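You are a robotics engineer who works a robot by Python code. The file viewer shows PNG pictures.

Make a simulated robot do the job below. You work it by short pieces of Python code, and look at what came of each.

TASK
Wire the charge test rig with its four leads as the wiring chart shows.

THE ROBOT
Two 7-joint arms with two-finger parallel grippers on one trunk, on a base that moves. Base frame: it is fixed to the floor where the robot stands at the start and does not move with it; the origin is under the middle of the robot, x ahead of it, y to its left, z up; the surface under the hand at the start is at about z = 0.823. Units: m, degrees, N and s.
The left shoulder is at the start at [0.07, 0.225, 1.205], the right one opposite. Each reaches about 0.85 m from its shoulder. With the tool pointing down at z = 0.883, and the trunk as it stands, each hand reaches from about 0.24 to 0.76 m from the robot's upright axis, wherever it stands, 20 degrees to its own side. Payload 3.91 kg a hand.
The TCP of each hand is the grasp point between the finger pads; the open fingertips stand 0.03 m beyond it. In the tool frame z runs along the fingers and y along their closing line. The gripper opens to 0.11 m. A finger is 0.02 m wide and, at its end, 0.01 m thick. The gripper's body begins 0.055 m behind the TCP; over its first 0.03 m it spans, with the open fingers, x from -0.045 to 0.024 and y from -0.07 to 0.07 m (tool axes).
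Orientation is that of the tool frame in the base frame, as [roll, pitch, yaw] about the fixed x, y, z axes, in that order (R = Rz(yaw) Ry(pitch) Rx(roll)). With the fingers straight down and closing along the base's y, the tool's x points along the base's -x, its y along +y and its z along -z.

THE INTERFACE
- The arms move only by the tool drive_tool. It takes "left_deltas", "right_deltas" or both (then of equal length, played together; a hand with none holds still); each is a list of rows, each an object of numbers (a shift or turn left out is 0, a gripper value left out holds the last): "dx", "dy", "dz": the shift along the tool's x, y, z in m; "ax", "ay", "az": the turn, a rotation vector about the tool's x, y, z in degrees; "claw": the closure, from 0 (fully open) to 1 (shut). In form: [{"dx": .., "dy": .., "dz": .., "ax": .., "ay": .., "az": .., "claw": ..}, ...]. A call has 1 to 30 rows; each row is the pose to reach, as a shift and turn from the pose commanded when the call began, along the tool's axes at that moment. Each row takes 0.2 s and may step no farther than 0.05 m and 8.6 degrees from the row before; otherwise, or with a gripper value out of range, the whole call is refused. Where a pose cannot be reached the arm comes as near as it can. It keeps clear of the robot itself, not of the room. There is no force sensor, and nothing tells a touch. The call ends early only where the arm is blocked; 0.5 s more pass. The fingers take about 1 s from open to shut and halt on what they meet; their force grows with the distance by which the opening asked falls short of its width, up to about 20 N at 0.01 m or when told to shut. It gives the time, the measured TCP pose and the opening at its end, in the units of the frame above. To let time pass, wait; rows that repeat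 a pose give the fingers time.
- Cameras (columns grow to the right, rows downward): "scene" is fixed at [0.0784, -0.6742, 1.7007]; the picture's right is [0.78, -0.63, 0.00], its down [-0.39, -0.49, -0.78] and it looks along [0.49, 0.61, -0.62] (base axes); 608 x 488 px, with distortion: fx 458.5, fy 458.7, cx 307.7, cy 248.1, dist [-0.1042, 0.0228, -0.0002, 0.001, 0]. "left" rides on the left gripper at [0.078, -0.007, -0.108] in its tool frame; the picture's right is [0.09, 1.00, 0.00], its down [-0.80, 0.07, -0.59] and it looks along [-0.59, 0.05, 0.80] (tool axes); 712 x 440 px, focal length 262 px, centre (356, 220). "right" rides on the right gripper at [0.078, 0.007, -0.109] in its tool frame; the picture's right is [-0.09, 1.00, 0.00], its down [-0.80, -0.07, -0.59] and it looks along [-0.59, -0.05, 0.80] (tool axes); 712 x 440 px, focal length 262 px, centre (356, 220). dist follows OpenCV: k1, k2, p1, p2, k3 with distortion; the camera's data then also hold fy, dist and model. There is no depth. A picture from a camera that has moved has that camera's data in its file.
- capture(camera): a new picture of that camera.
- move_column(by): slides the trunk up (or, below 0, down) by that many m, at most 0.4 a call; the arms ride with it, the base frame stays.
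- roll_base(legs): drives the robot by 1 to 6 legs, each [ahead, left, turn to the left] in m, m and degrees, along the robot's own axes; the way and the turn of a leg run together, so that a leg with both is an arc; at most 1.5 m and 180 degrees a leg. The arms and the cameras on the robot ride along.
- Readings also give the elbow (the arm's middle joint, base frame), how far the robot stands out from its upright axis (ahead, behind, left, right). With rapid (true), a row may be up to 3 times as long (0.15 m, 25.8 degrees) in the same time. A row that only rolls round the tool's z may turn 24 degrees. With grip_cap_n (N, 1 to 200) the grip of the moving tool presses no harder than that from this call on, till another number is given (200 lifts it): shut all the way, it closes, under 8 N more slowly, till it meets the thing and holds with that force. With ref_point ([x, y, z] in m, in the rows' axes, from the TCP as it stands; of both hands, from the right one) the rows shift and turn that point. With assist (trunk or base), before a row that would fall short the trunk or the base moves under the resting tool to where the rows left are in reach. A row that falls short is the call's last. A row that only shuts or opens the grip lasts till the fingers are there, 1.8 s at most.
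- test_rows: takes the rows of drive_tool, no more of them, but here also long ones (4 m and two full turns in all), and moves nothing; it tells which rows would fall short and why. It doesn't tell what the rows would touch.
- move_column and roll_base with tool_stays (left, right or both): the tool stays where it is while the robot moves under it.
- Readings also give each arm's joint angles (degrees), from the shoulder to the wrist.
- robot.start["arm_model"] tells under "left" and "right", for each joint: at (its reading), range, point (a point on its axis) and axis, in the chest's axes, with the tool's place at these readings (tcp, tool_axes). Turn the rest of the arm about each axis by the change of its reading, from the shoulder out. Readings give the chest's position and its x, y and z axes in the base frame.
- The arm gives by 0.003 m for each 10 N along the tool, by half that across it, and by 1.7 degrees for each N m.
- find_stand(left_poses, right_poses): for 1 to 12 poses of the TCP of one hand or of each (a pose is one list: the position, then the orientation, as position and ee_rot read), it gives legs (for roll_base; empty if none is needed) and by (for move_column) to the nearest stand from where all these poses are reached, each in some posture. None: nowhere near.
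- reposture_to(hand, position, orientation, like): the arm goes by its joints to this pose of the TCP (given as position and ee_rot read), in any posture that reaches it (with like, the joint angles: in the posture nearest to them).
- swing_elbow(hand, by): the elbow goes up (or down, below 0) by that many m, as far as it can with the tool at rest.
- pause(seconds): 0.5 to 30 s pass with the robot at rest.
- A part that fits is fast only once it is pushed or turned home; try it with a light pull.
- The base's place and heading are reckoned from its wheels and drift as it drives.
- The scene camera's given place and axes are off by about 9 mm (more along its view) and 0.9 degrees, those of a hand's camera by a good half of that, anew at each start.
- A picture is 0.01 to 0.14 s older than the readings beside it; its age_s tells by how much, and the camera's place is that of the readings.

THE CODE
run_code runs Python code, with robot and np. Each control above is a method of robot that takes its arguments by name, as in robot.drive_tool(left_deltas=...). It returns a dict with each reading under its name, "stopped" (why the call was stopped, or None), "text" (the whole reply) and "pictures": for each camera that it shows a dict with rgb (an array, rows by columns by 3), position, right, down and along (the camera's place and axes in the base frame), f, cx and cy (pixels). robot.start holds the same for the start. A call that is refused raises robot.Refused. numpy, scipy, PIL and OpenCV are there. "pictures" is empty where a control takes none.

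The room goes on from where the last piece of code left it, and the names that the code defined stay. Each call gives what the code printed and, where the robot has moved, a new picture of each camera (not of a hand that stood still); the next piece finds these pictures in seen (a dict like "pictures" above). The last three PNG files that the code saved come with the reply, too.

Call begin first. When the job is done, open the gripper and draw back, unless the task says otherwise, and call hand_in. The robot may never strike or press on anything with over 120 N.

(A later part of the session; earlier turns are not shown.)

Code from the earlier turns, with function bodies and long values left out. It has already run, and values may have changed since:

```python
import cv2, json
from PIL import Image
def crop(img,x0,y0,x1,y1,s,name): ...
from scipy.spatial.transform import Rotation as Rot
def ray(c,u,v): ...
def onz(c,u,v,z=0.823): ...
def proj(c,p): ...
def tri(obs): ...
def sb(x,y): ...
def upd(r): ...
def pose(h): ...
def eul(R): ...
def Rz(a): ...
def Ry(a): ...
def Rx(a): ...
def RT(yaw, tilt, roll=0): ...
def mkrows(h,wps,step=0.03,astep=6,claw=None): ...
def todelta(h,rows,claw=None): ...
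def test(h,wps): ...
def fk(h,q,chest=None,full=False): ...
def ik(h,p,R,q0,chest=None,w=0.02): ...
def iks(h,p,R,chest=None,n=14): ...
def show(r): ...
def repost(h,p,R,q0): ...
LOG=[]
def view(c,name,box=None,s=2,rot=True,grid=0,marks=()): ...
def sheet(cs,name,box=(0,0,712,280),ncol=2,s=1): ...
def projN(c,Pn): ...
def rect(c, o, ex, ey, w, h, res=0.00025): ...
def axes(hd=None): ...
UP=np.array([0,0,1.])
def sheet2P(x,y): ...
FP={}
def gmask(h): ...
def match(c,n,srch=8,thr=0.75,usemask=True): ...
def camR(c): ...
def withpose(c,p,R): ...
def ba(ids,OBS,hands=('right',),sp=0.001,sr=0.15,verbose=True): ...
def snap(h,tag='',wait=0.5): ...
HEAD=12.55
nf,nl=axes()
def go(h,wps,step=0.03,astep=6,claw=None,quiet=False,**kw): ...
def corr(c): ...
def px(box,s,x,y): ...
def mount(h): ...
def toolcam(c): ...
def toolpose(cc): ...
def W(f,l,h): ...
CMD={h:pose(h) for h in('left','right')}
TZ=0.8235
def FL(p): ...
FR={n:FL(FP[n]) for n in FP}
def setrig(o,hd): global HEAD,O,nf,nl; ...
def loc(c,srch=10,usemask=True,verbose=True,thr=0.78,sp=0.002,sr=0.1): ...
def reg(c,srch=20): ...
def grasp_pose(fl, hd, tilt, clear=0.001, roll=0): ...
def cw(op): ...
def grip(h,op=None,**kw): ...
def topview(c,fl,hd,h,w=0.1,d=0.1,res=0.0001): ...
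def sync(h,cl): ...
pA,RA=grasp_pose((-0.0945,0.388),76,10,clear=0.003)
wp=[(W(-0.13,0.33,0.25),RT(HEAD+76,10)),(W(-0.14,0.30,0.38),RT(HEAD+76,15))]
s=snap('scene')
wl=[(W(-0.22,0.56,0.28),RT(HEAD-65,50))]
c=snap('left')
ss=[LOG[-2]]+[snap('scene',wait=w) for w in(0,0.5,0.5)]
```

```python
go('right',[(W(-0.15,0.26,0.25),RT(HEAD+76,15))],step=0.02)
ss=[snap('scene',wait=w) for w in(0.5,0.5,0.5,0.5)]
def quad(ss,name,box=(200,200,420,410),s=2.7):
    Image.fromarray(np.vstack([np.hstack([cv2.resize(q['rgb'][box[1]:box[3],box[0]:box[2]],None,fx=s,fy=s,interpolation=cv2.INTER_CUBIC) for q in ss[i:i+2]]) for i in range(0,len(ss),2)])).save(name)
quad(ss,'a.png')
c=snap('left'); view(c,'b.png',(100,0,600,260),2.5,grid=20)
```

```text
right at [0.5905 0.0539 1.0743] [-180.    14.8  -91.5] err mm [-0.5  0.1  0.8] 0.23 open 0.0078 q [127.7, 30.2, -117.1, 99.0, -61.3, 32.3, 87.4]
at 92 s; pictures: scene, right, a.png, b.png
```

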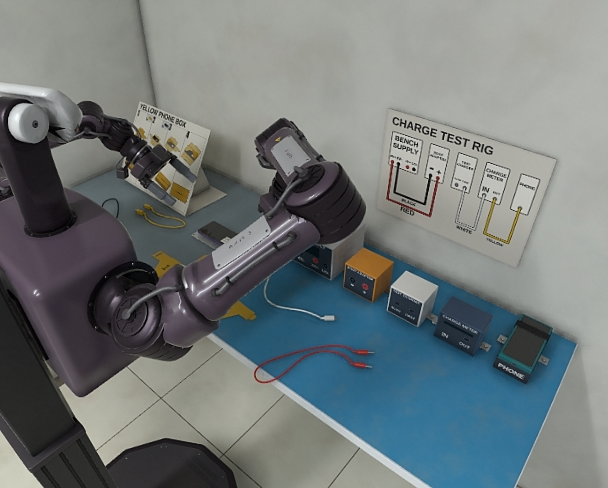

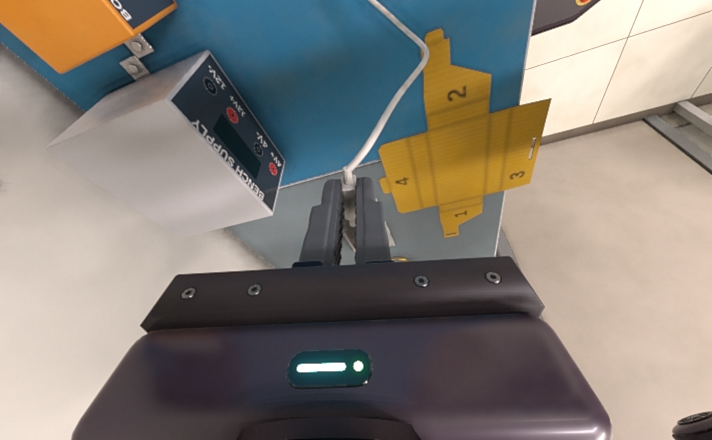

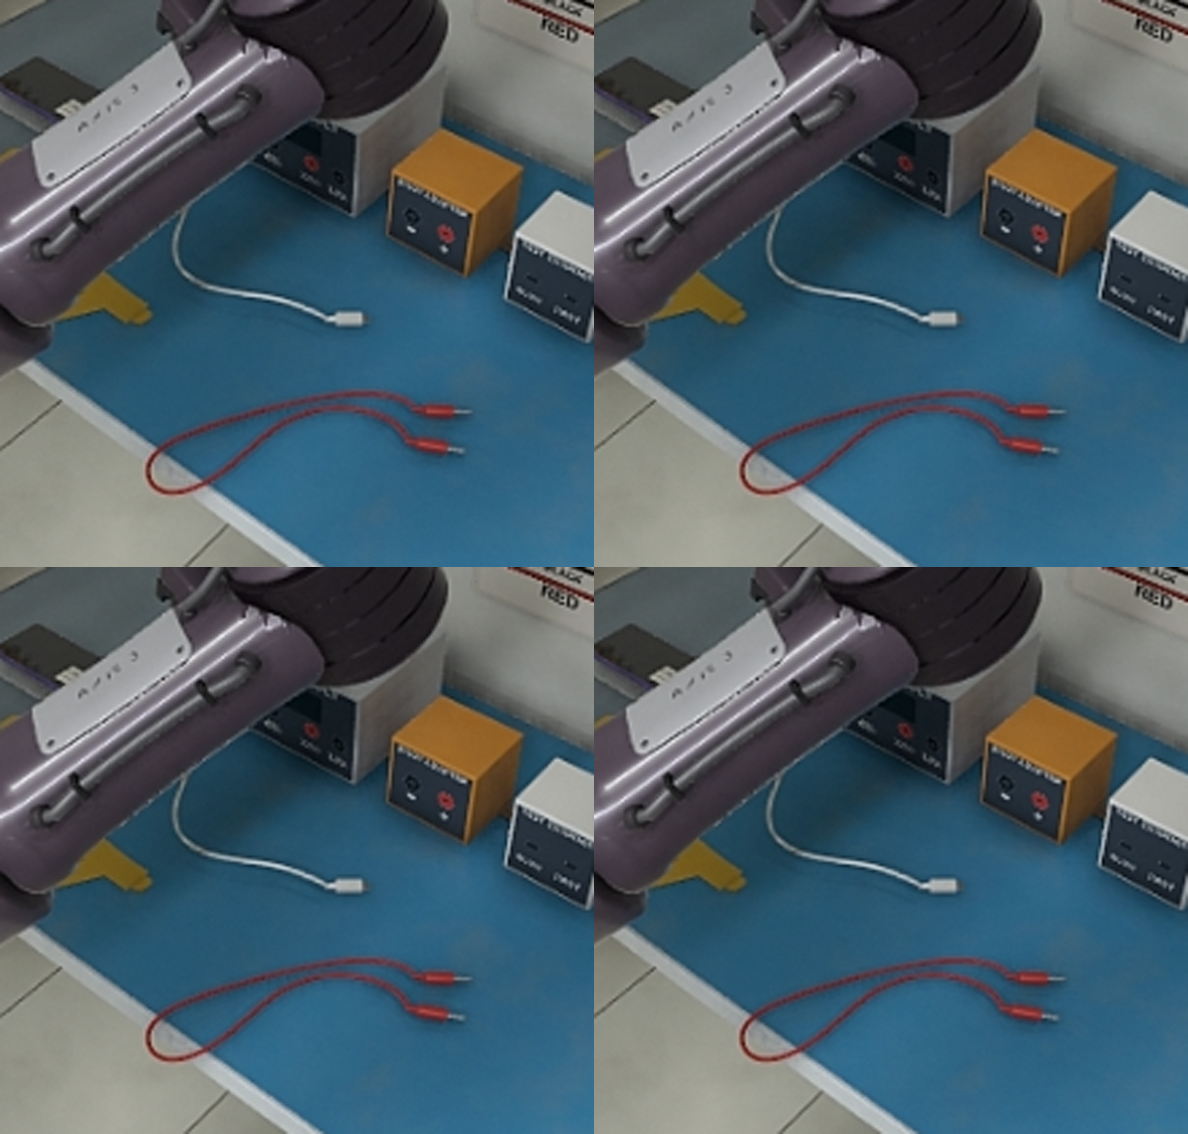

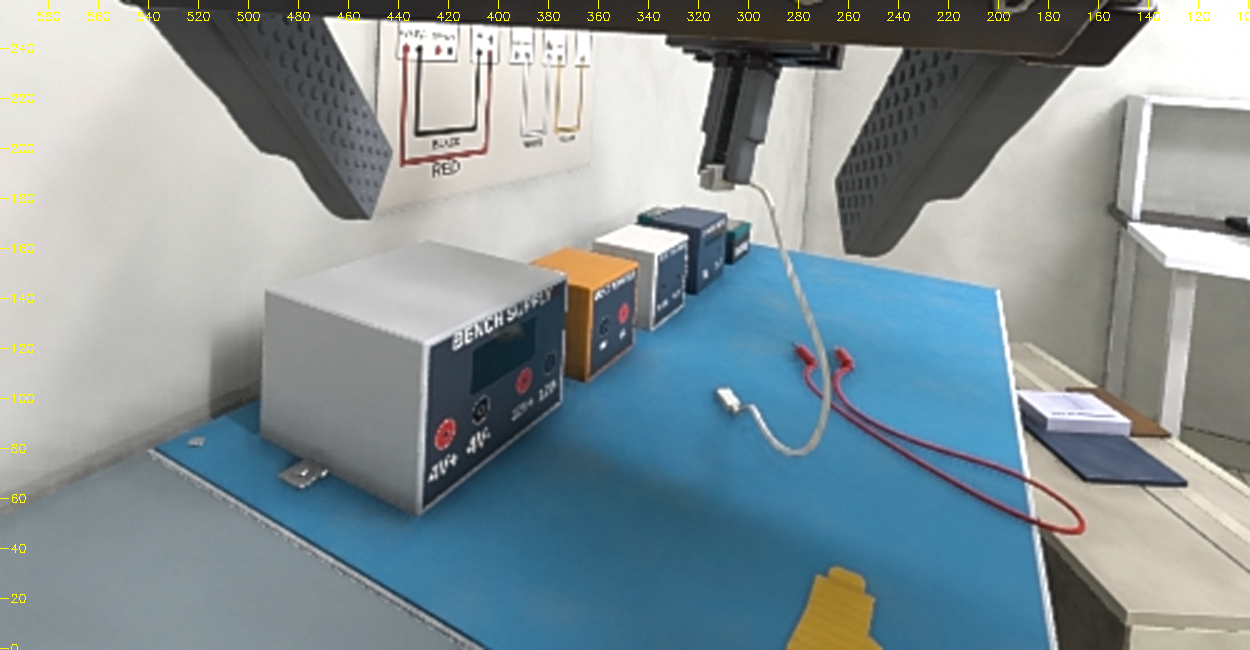

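```python
wl=[(W(-0.15,0.44,0.26),RT(HEAD-90,55)),(W(-0.135,0.345,0.245),RT(HEAD-98,55))]
test('left',wl)
go('left',wl,step=0.02)
c=snap('left'); view(c,'a.png',(270,110,430,250),7,grid=10)
```

```text
every row is in reach
left at [0.5863 0.1377 1.0685] [-179.6   54.9   94.6] err mm [-1.1 -2.4  0. ] 0.28 open 0.11 q [98.1, 41.0, -96.1, 91.7, -41.8, 41.6, 63.2]
at 96 s; pictures: scene, left, a.png
```

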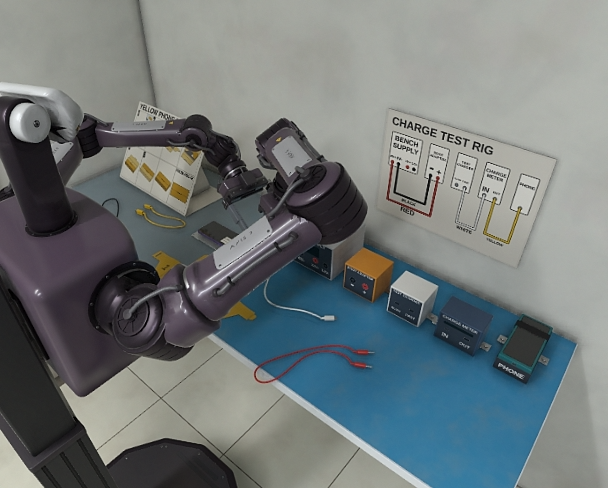

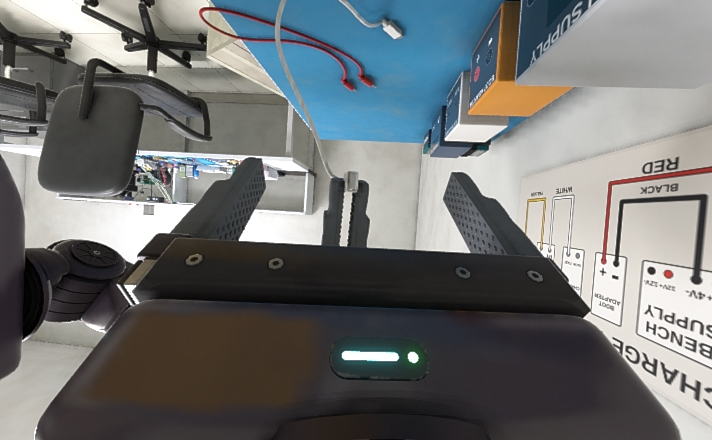

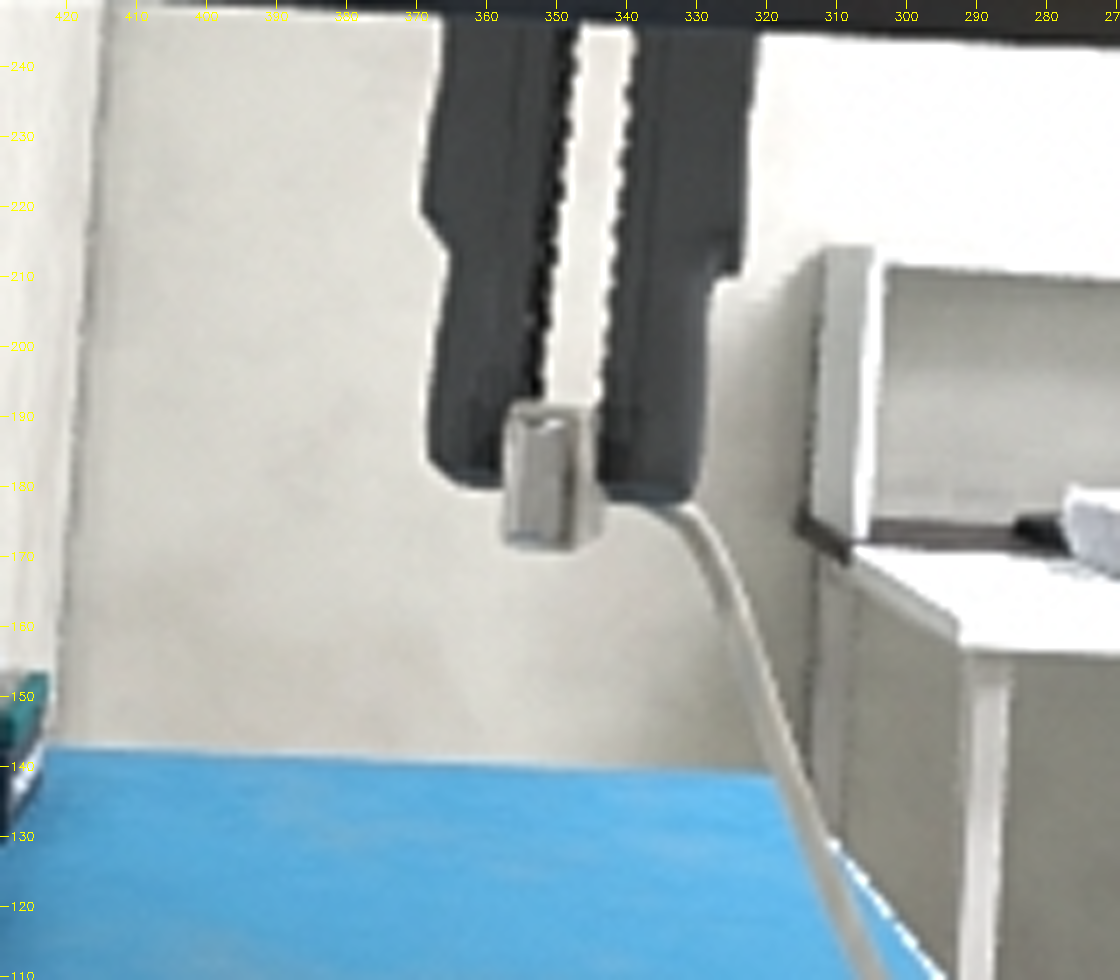

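```python
view(c,'a.png',(340,0,440,70),10,grid=10)
cl=loc(c); pC=onz(cl,392,29,TZ+0.004); print(FL(pC))
wl=[(W(-0.15,0.45,0.26),RT(HEAD-90,50))]
go('left',wl,step=0.02)
view(LOG[-2],'b.png',(270,70,350,130),12,grid=10)
```

```text
loc: n 4 / 4 shift(f,l,h) [ 2.04 -1.96 -0.74] rot [ 0.02  0.01 -0.02] med res 0.1
[-0.1201  0.1281  0.004 ]
left at [0.5502 0.2379 1.085 ] [-179.8   50.1  102.5] err mm [-0.  -1.5  1.5] 0.17 open 0.11 q [103.7, 57.5, -97.0, 101.1, -50.1, 40.3, 61.7]
at 98 s; pictures: scene, left, a.png, b.png
```

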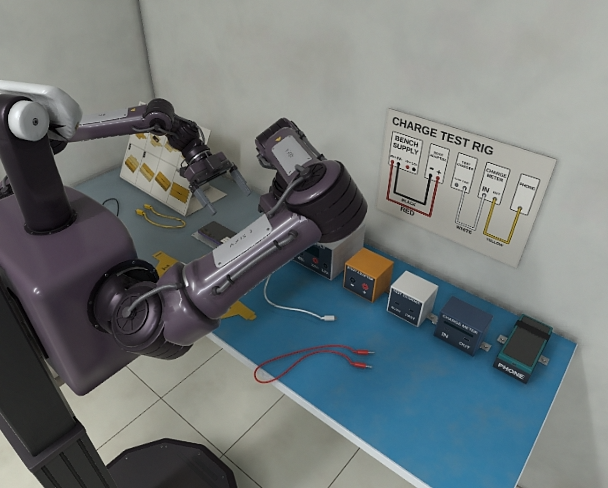

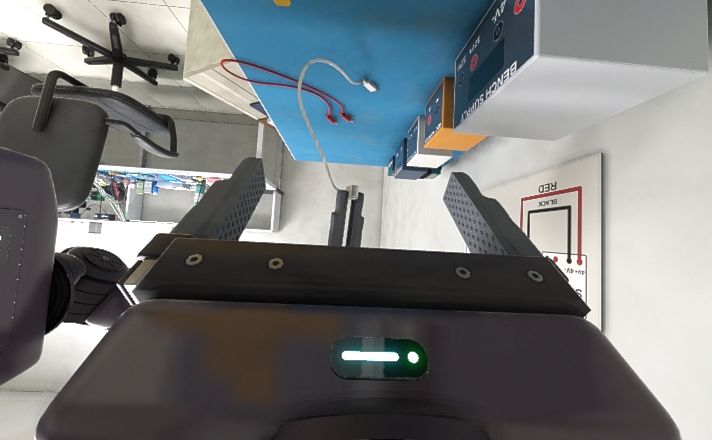

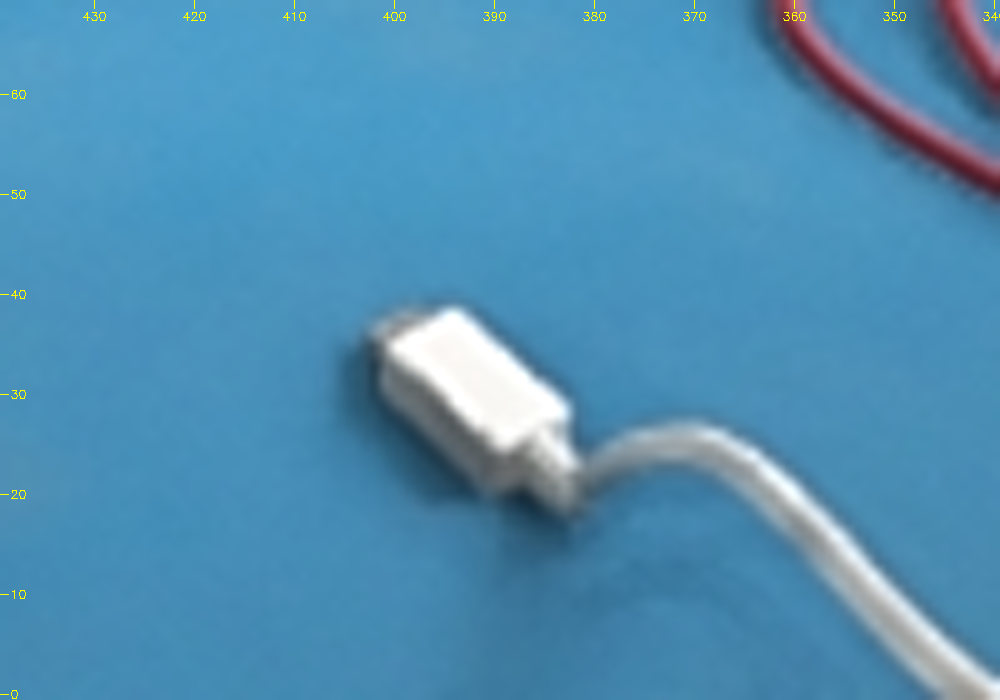

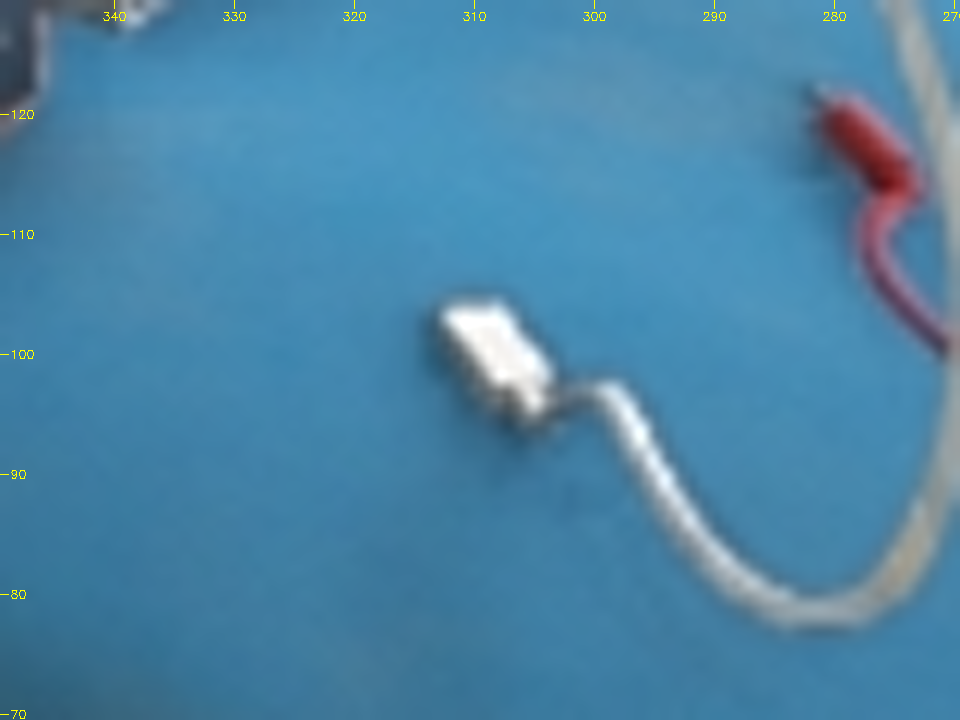

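```python
go('left',[(W(-0.19,0.56,0.22),RT(HEAD-80,40))],step=0.025)
def hold_pose(pt,pin,R): return np.array(pt)-R@np.array(pin),R   # put tool-frame point pin at pt
pinA=RA.T@(W(-0.0945,0.388,0.008)-pA)+np.array([0,0,0.0014]); print(pinA)
def lowpts(p,R,op):
    P_=[[x,s*(op/2+0.01),0.03] for x in(-.01,.01) for s in(-1,1)]
    B_=[[x,s*0.07,z] for x in(-.045,.024) for s in(-1,1) for z in(-0.055,-0.085)]
    return min((p+R@np.array(q))[2] for q in P_)-TZ,min((p+R@np.array(q))[2] for q in B_)-TZ
Rl=RT(HEAD+10,10,45)
wp=[hold_pose(W(-0.14,0.27,0.17),pinA,RT(HEAD+10,10,10)),hold_pose(W(-0.14,0.27,0.10),pinA,Rl),hold_pose(W(-0.14,0.27,0.019),pinA,Rl)]
print(lowpts(*wp[-1],0.008),lowpts(*wp[-1],0.02))
test('right',wp); iks('right',*wp[-1])
```

```text
left at [0.489  0.3387 1.0431] [-179.9   40.2  112.5] err mm [ 1.4  0.5 -0.4] 0.22 open 0.11 q [105.7, 74.3, -98.9, 109.6, -62.1, 32.6, 55.6]
[-0.0006 -0.      0.0282]
(np.float64(0.006539881093903577), np.float64(0.024413832519092904)) (np.float64(0.002297240406784362), np.float64(0.024413832519092904))
every row is in reach
   [ 61.  47. -76.  88. -52.  16. 121.] margin 32 elbow [ 0.43 -0.34  1.1 ]
at 100 s; pictures: scene, left
```

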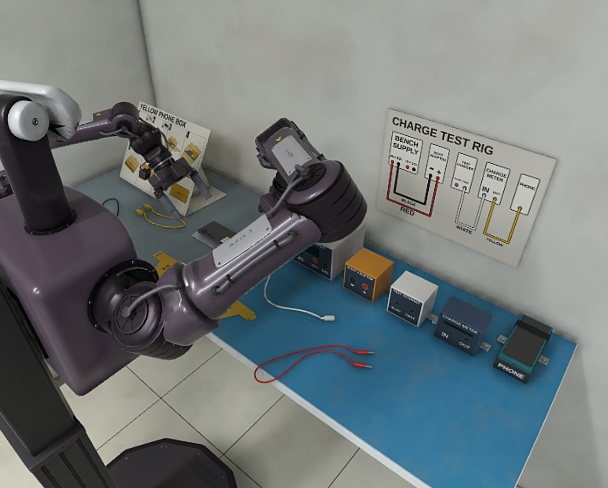

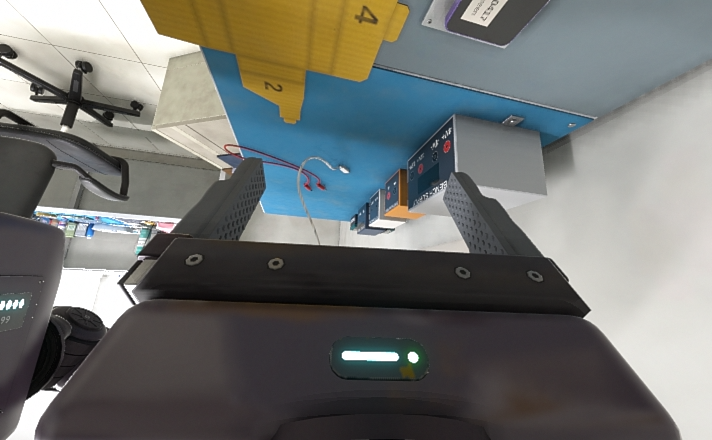

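```python
go('right',wp[:2],step=0.012,astep=4)
c=snap('left'); view(c,'a.png',(220,80,480,250),4.5,grid=20)
```

```text
right at [0.6016 0.0459 0.9454] [ 134.4    6.9 -164.6] err mm [0.6 0.3 2.3] 0.26 open 0.0078 q [95.2, 51.3, -109.1, 99.6, -35.1, 26.9, 142.1]
at 106 s; pictures: scene, right, a.png
```

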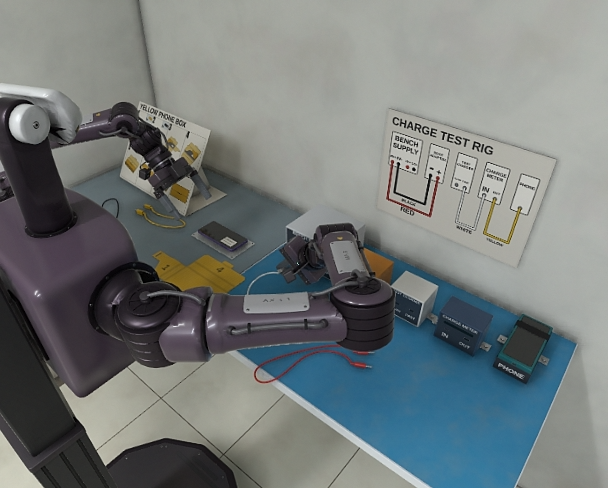

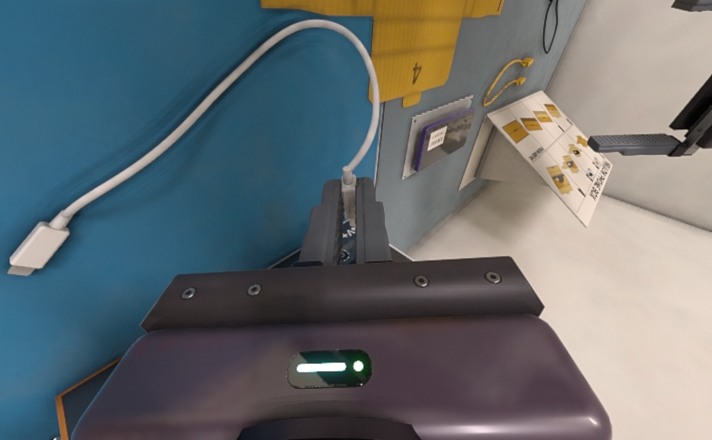

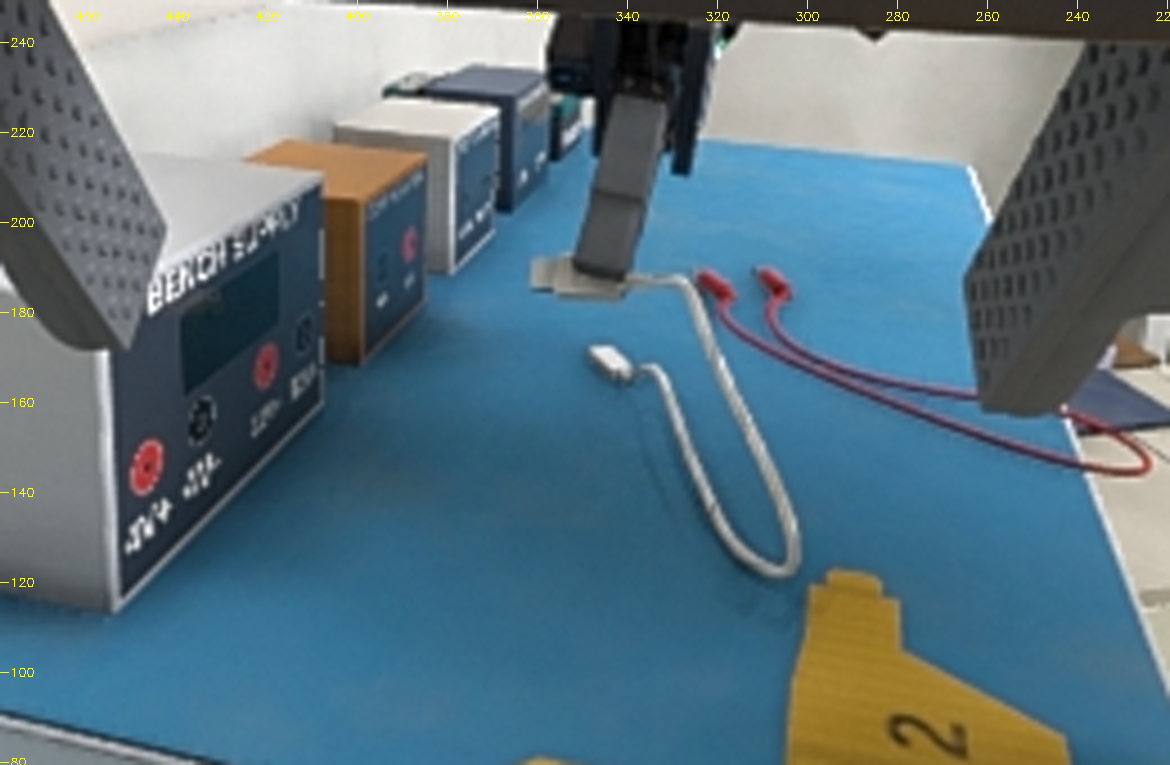

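```python
go('right',[hold_pose(W(-0.14,0.27,0.04),pinA,Rl)],step=0.012)
c=snap('right'); print(FL(toolpose(corr(c))[0]),FL(CMD['right'][0]),FL(c['tp']))
go('right',[hold_pose(W(-0.14,0.27,0.018),pinA,Rl)],step=0.008)
c1=snap('left'); grip('right',0.018); c2=snap('left')
p,R=CMD['right']; go('right',[(p-R[:,2]*0.015,R),(p-R[:,2]*0.015+UP*0.06,R)],step=0.008)
c3=snap('left'); sheet([c1,c2,c3],'a.png',box=(270,90,410,200),s=5)
```

```text
right at [0.6024 0.0463 0.8841] [ 134.3    6.9 -164.6] err mm [1.4 0.7 1. ] 0.34 open 0.0078 q [90.2, 48.1, -114.0, 95.0, -28.0, 25.7, 139.2]
[-0.1408  0.2496  0.061 ] [-0.142   0.2498  0.0596] [-0.1405  0.2502  0.061 ]
right at [0.6009 0.0441 0.863 ] [ 134.3    7.  -164.6] err mm [-0.1 -1.5  1.9] 0.3 open 0.0078 q [87.4, 47.3, -114.2, 93.2, -26.5, 25.2, 137.5]
right opening 0.0181 None
right at [0.603  0.0351 0.9328] [ 134.4    6.9 -164.6] err mm [0.4 0.2 1.3] 0.26 open 0.018 q [94.4, 52.1, -110.1, 98.8, -34.4, 27.5, 140.3]
at 115 s; pictures: scene, right, a.png
```

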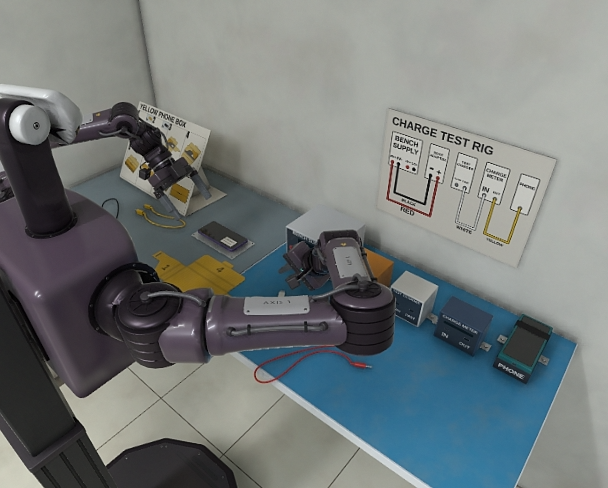

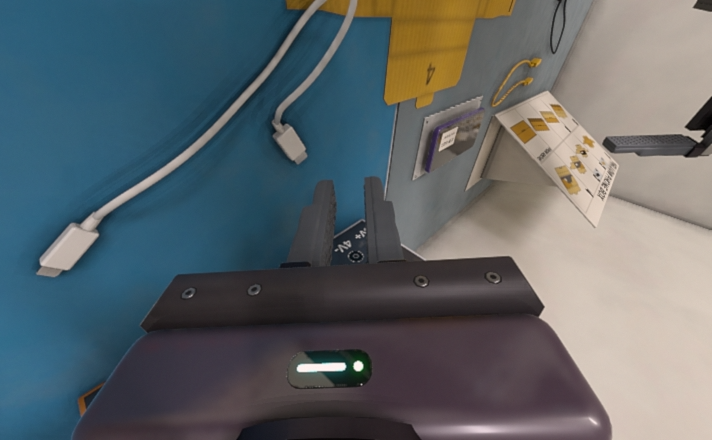

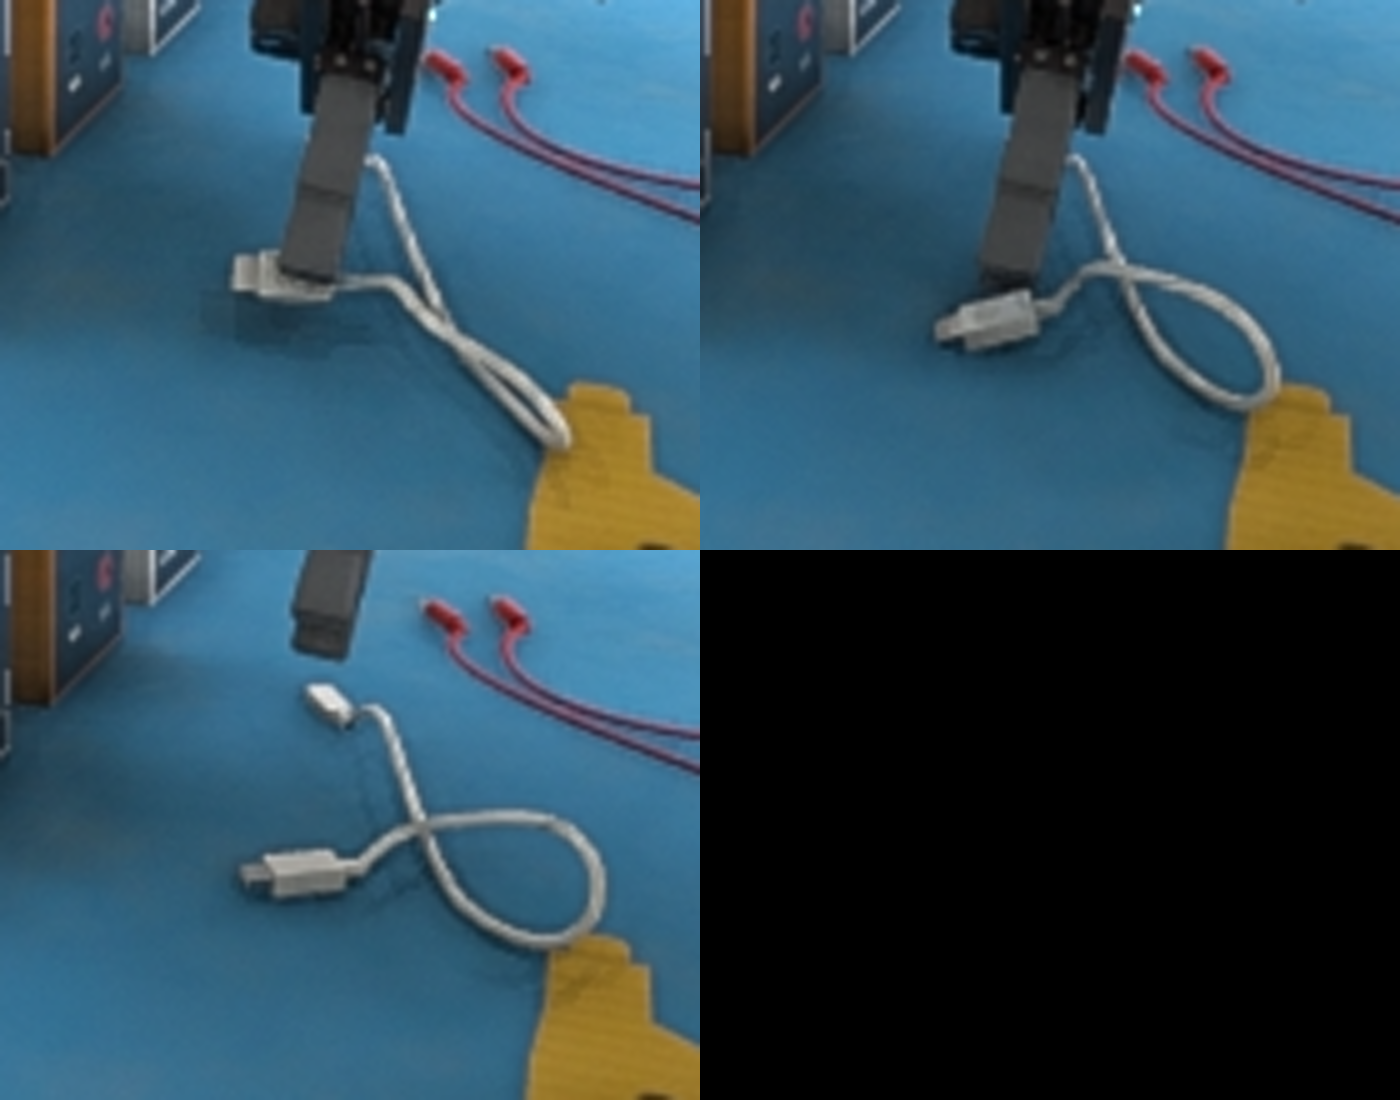

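```python
cl=corr(snap('right',wait=0)); a1=onz(cl,281,131,TZ+0.0085); a2=onz(cl,300,160,TZ+0.006); print(FL(a1),FL(a2))
mid=FL((a1+a2)/2); hdA=np.degrees(np.arctan2(*(FL(a2)-FL(a1))[[1,0]])); print(mid,hdA)
pg,Rg=grasp_pose(mid,hdA,10)
p,R=CMD['right']
go('right',[(p+UP*0.02,R),(pg+UP*0.09,Rg),(pg+UP*0.06,Rg)],step=0.015,claw=cw(0.035))
c=snap('right'); cl=loc(c,usemask=False); sync('right',cl)
def tv(cl,fl,hd,h,name,w=0.08):
    im=topview(cl,fl,hd,h,w,w); n=im.shape[0]-1; m=n//2
    for k in range(0,n+1,50):
        cv2.line(im,(k,m-5),(k,m+5),(0,255,0),1); cv2.line(im,(m-5,k),(m+5,k),(0,255,0),1)
    cv2.line(im,(m,0),(m,n),(0,255,0),1); cv2.line(im,(0,m),(n,m),(0,255,0),1); Image.fromarray(im).save(name)
tv(cl,mid,hdA,0.0085,'a.png')
```

```text
[-0.1548  0.2656  0.0085] [-0.124   0.2818  0.006 ]
[-0.1394  0.2737  0.0072] 27.780528073157644
right at [0.5945 0.0672 0.9172] [ 179.9    9.9 -139.8] err mm [0.1 1.1 1.4] 0.15 open 0.035 q [108.8, 21.8, -119.0, 96.7, -59.4, 7.5, 137.4]
loc: n 7 / 7 shift(f,l,h) [ 0.41 -0.24  0.03] rot [ 0.05 -0.07 -0.01] med res 0.05
sync: cam-tool minus cmd (f,l,h) [1.59 0.49 1.94] rot [-0.03  0.18 -0.05] | minus reading [ 1.2 -0.2  0.5]
at 118 s; pictures: scene, right, a.png
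```

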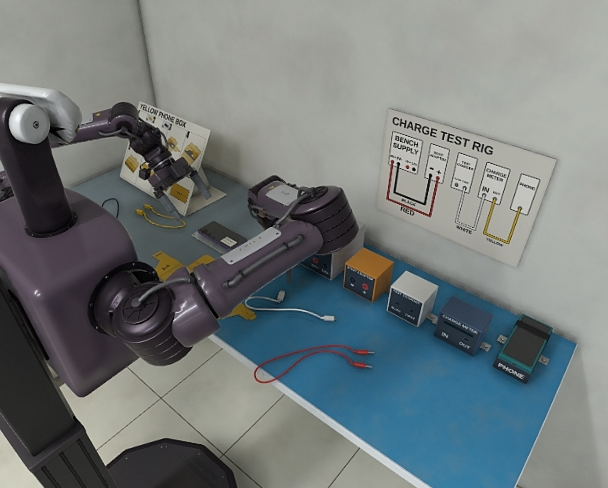

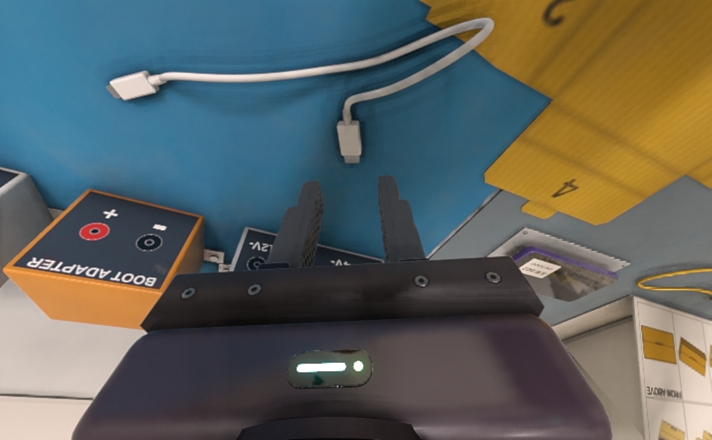

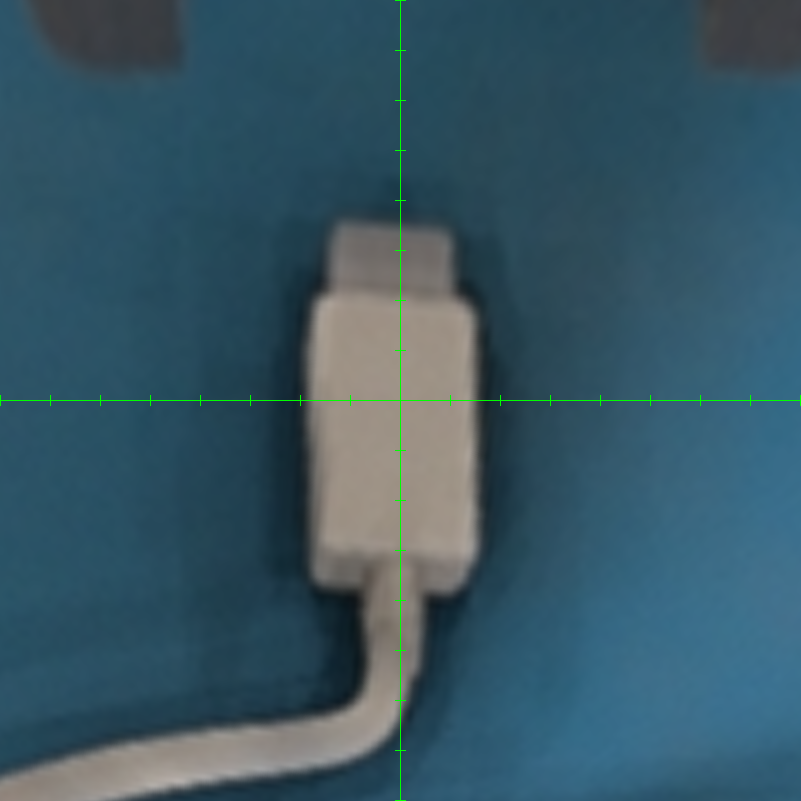

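```python
def shift(fl,hd,fw,lf):
    a=np.radians(hd); return (fl[0]+fw*np.cos(a)-lf*np.sin(a),fl[1]+fw*np.sin(a)+lf*np.cos(a))
g=shift(mid,hdA,-0.0045,0.0005); hdA-=0.5
pg,Rg=grasp_pose(g,hdA,10,clear=0.0005)
go('right',[(pg+UP*0.012,Rg)],step=0.012)
c=snap('right'); cl=loc(c,usemask=False); sync('right',cl)
go('right',[(pg,Rg)],step=0.006)
grip('right')
c=snap('right'); clg=loc(c,usemask=False); print(FL(toolpose(clg)[0]),FL(pg))
tv(clg,g,hdA,0.0085,'a.png')
c2=snap('left'); view(c2,'b.png',(300,110,380,170),12,grid=10)
```

```text
right at [0.5893 0.0632 0.866 ] [ 179.8   10.1 -140.4] err mm [-1.3 -0.4 -1.3] 0.22 open 0.035 q [103.3, 21.3, -121.9, 95.8, -54.8, 2.1, 137.2]
loc: n 5 / 5 shift(f,l,h) [ 1.95 -1.52  0.82] rot [-0.06 -0.05  0.01] med res 0.03
sync: cam-tool minus cmd (f,l,h) [-0.21 -0.56 -0.75] rot [ 0.21 -0.03 -0.11] | minus reading [ 1.3 -0.2  0.5]
right at [0.5878 0.0644 0.8539] [-179.8   10.1 -140.4] err mm [-2.8  0.8 -1.4] 0.24 open 0.035 q [101.9, 20.5, -122.3, 95.0, -54.4, 1.0, 137.1]
right opening 0.0151 None
loc: n 5 / 5 shift(f,l,h) [ 1.05 -0.15  0.45] rot [ 0.01 -0.02  0.01] med res 0.04
[-0.1493  0.2688  0.0322] [-0.1483  0.2696  0.0318]
at 124 s; pictures: scene, right, a.png, b.png
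```

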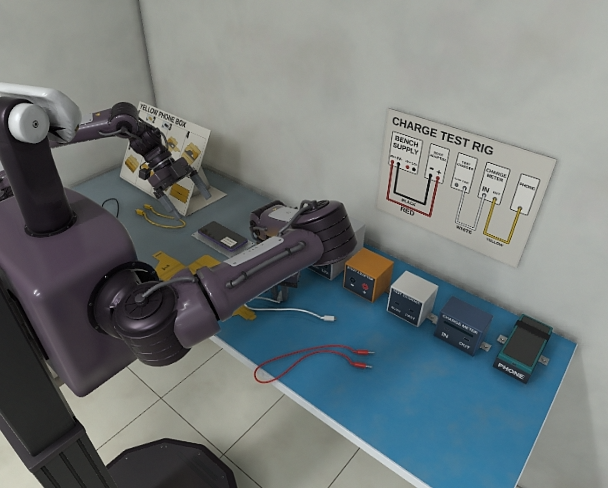

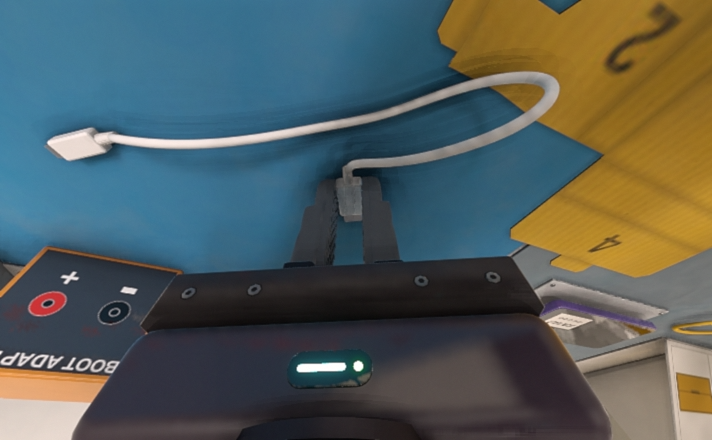

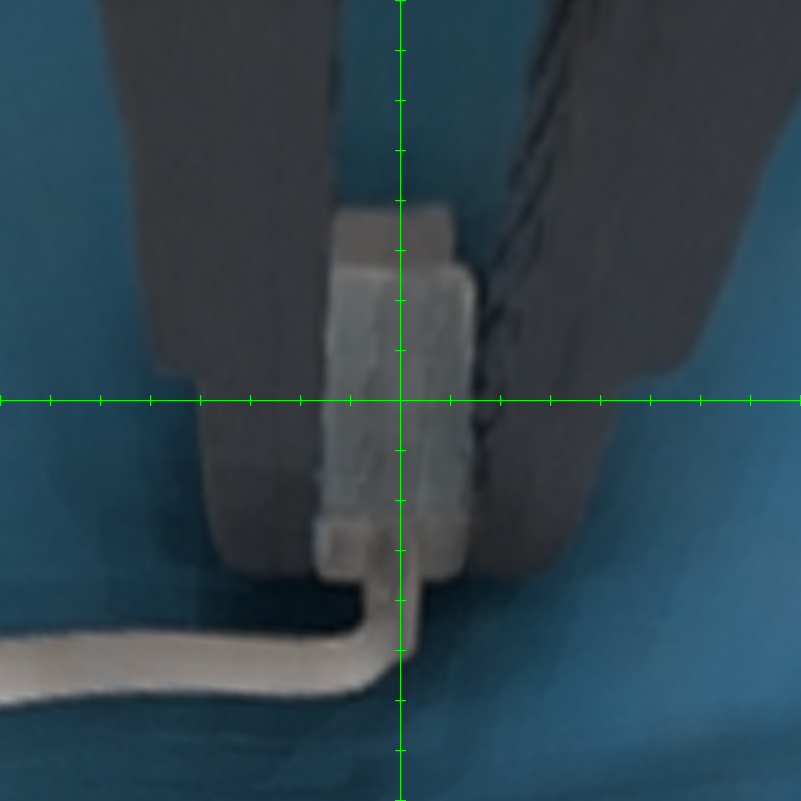

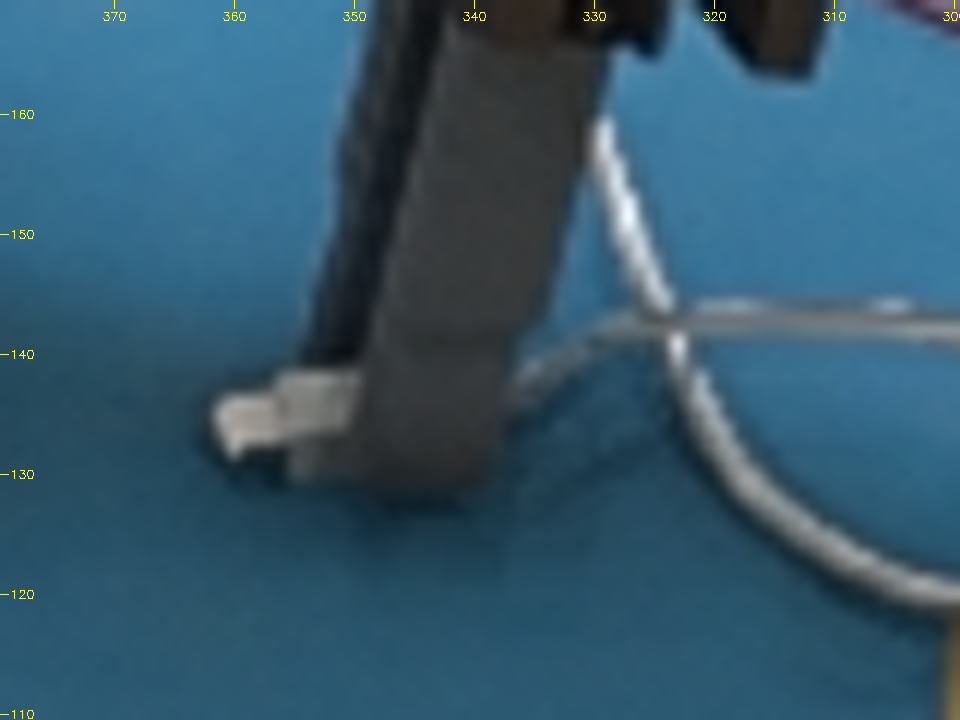

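```python
PL={'A':dict(tl=0.008,tw=0.012,tt=0.0045,bl=0.0255,bw=0.016,bt=0.0085),'C':dict(tl=0.0065,tw=0.0083,tt=0.0026,bl=0.025,bw=0.012,bt=0.0065)}
def boxedges(x0,x1,w,t):
    V=np.array([[x,y,z] for x in(x0,x1) for y in(-w/2,w/2) for z in(-t/2,t/2)])
    return [(V[i],V[j]) for i in range(8) for j in range(i) if bin(i^j).count('1')==1]
def pedges(k):
    d=PL[k]
    if k in 'AC': return boxedges(-d['tl'],0,d['tw'],d['tt'])+boxedges(-d['tl']-d['bl'],-d['tl'],d['bw'],d['bt'])
def overlay(c,k,p,R,name=None,half=32,s=14,extra=()):
    u,v=projN(c,p-R[:,0]*0.012); x0,y0=int(u-half),int(v-half); x0=max(0,x0);y0=max(0,y0)
    im=cv2.resize(np.ascontiguousarray(c['rgb'][y0:y0+2*half,x0:x0+2*half]),None,fx=s,fy=s,interpolation=cv2.INTER_CUBIC)
    lo,hi=np.percentile(im,[0.5,99.7]); im=np.clip((im-lo)*255./(hi-lo),0,255).astype(np.uint8)
    T=lambda q:tuple(int(round(a*16)) for a in (projN(c,q)-[x0,y0]+.5)*s-.5)
    for a,b in pedges(k): cv2.line(im,T(p+R@a),T(p+R@b),(255,0,0),1,cv2.LINE_AA,4)
    for a,b in extra: cv2.line(im,T(a),T(b),(0,255,0),1,cv2.LINE_AA,4)
    im=np.ascontiguousarray(im[::-1,::-1])
    if name: Image.fromarray(im).save(name)
    return im
def set_inhand(cl,p,R):
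    tp,tR=toolpose(cl); return (tR.T@(p-tp),tR.T@R)
def plugpose(cl,IH):
    tp,tR=toolpose(cl); return tp+tR@IH[0],tR@IH[1]
def tool_for(p,R,IH):
    tR=R@IH[1].T; return p-tR@IH[0],tR
t=shift(g,hdA,0.0213,0.0006)
tR=toolpose(clg)[1]; hdt=np.degrees(np.arctan2(-tR[0,1],tR[1,1])); print(hdt,HEAD+hdA)
IH=set_inhand(clg,W(t[0],t[1],0.00425),Rz(hdt)); print(IH)
overlay(clg,'A',*plugpose(clg,IH),name='a.png')
def sockpose(n,gap=0,dl=0,dh=0): return FP[n]-nf*gap+nl*dl+UP*dh,Rz(HEAD)
wp=[(pg+UP*0.09,Rg),tool_for(W(-0.08,0.12,0.12),Rz(HEAD+10),IH),tool_for(*sockpose('FAST',0.05,0,0.03),IH)]
test('right',wp+[tool_for(*sockpose('FAST',-0.008),IH)])
go('right',wp,step=0.012,astep=4)
```

```text
39.6969714693861 39.66855760097034
(array([-0.0225,  0.001 ,  0.0324]), array([[-0.9847, -0.0011, -0.1742],
       [-0.    ,  1.    , -0.0061],
       [ 0.1742, -0.006 , -0.9847]]))
every row is in reach
right at [ 0.7244 -0.2264  0.9266] [-179.6    9.9 -167.3] err mm [-2.1  0.3  2.3] 0.28 open 0.0152 q [109.0, 52.1, -123.5, 79.5, -65.1, 9.6, 118.1]
at 133 s; pictures: scene, right, a.png
```

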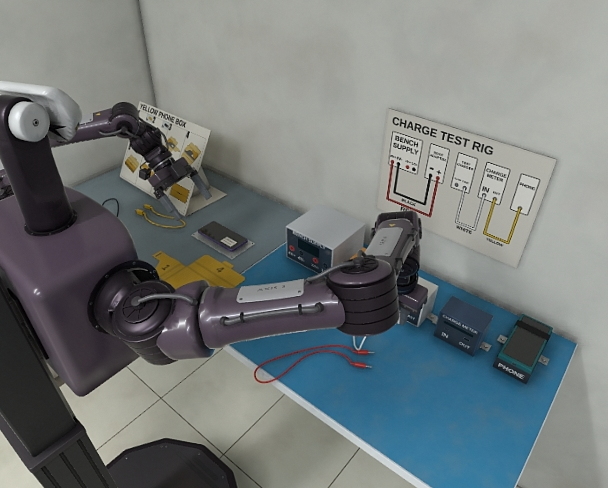

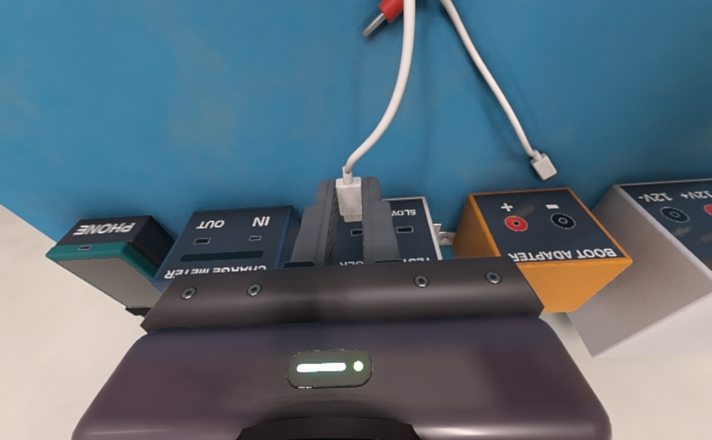

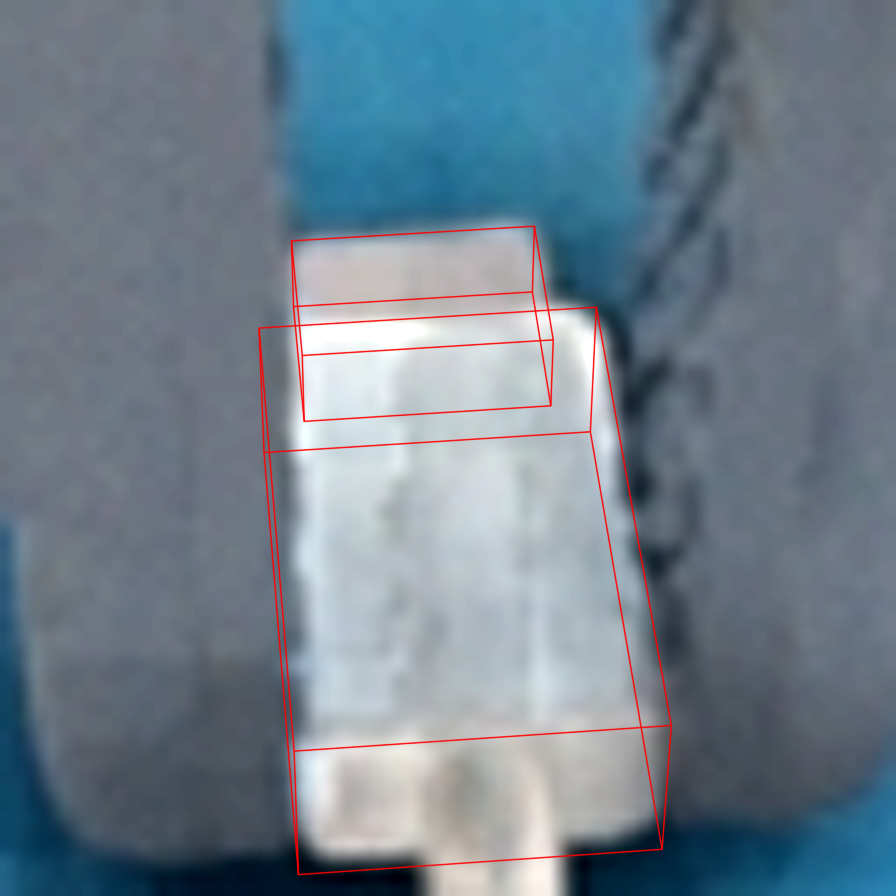

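```python
wl=[(W(-0.15,0.35,0.2),RT(HEAD-75,42)),(W(-0.10,0.12,0.115),RT(HEAD-72,42))]
test('left',wl)
go('left',wl,step=0.02)
c=snap('right'); cl=loc(c,usemask=False); sync('right',cl)
go('right',[tool_for(*sockpose('FAST',0.012),IH)],step=0.01)
def sockedges(n,w,t):
    V=[FP[n]+nl*a*w/2+UP*b*t/2 for a,b in((1,1),(1,-1),(-1,-1),(-1,1))]; return [(V[i],V[(i+1)%4]) for i in range(4)]
def look(h,k,n,IH,other=None,dosync=False):
    c=snap(h); cl=loc(c,usemask=False); p,R=plugpose(cl,IH)
    print('tip rel socket (f,l,h) mm',np.round((FL(p)-FR[n])*1000,2),'rot',np.round(Rot.from_matrix(Rz(-HEAD)@R).as_euler('xyz',degrees=True),2),'| tool-cmd',np.round((FL(toolpose(cl)[0])-FL(CMD[h][0]))*1000,2))
    if dosync: CMD[h]=toolpose(cl)
    ex=sockedges(n,PL[k]['tw'],PL[k]['tt'])
    overlay(cl,k,p,R,'a.png',extra=ex,half=36,s=13)
    co=None
    if other:
        co=loc(snap(other,wait=0),usemask=False); overlay(co,k,p,R,'b.png',extra=ex,half=28,s=16)
    return cl,co
cl,co=look('right','A','FAST',IH,'left')
```

```text
every row is in reach
left at [ 0.6721 -0.074   0.9379] [-179.9   41.9  120.4] err mm [ 2.2 -1.8 -0.6] 0.14 open 0.11 q [89.5, -1.0, -102.8, 66.9, -35.7, 5.8, 90.0]
loc: n 15 / 15 shift(f,l,h) [1.32 0.23 0.8 ] rot [ 0.   -0.06 -0.05] med res 0.06
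sync: cam-tool minus cmd (f,l,h) [-1.05 -0.28  1.87] rot [-0.08  0.1   0.08] | minus reading [ 0.5  0.4 -0.1]
right at [ 0.7637 -0.218   0.895 ] [-179.7    9.9 -167.3] err mm [0.1 0.5 0.7] 0.3 open 0.0151 q [102.2, 43.5, -123.5, 66.0, -60.9, 13.3, 115.6]
loc: n 13 / 13 shift(f,l,h) [ 0.61 -0.16 -0.32] rot [ 0.03  0.03 -0.01] med res 0.05
tip rel socket (f,l,h) mm [-10.37  -0.4   -0.28] rot [-0.05  0.05  0.07] | tool-cmd [ 1.66 -0.41 -0.26]
loc: n 10 / 10 shift(f,l,h) [ 1.36 -0.72 -1.02] rot [ 0.05 -0.01  0.09] med res 0.09
at 142 s; pictures: scene, right, left, a.png, b.png
```

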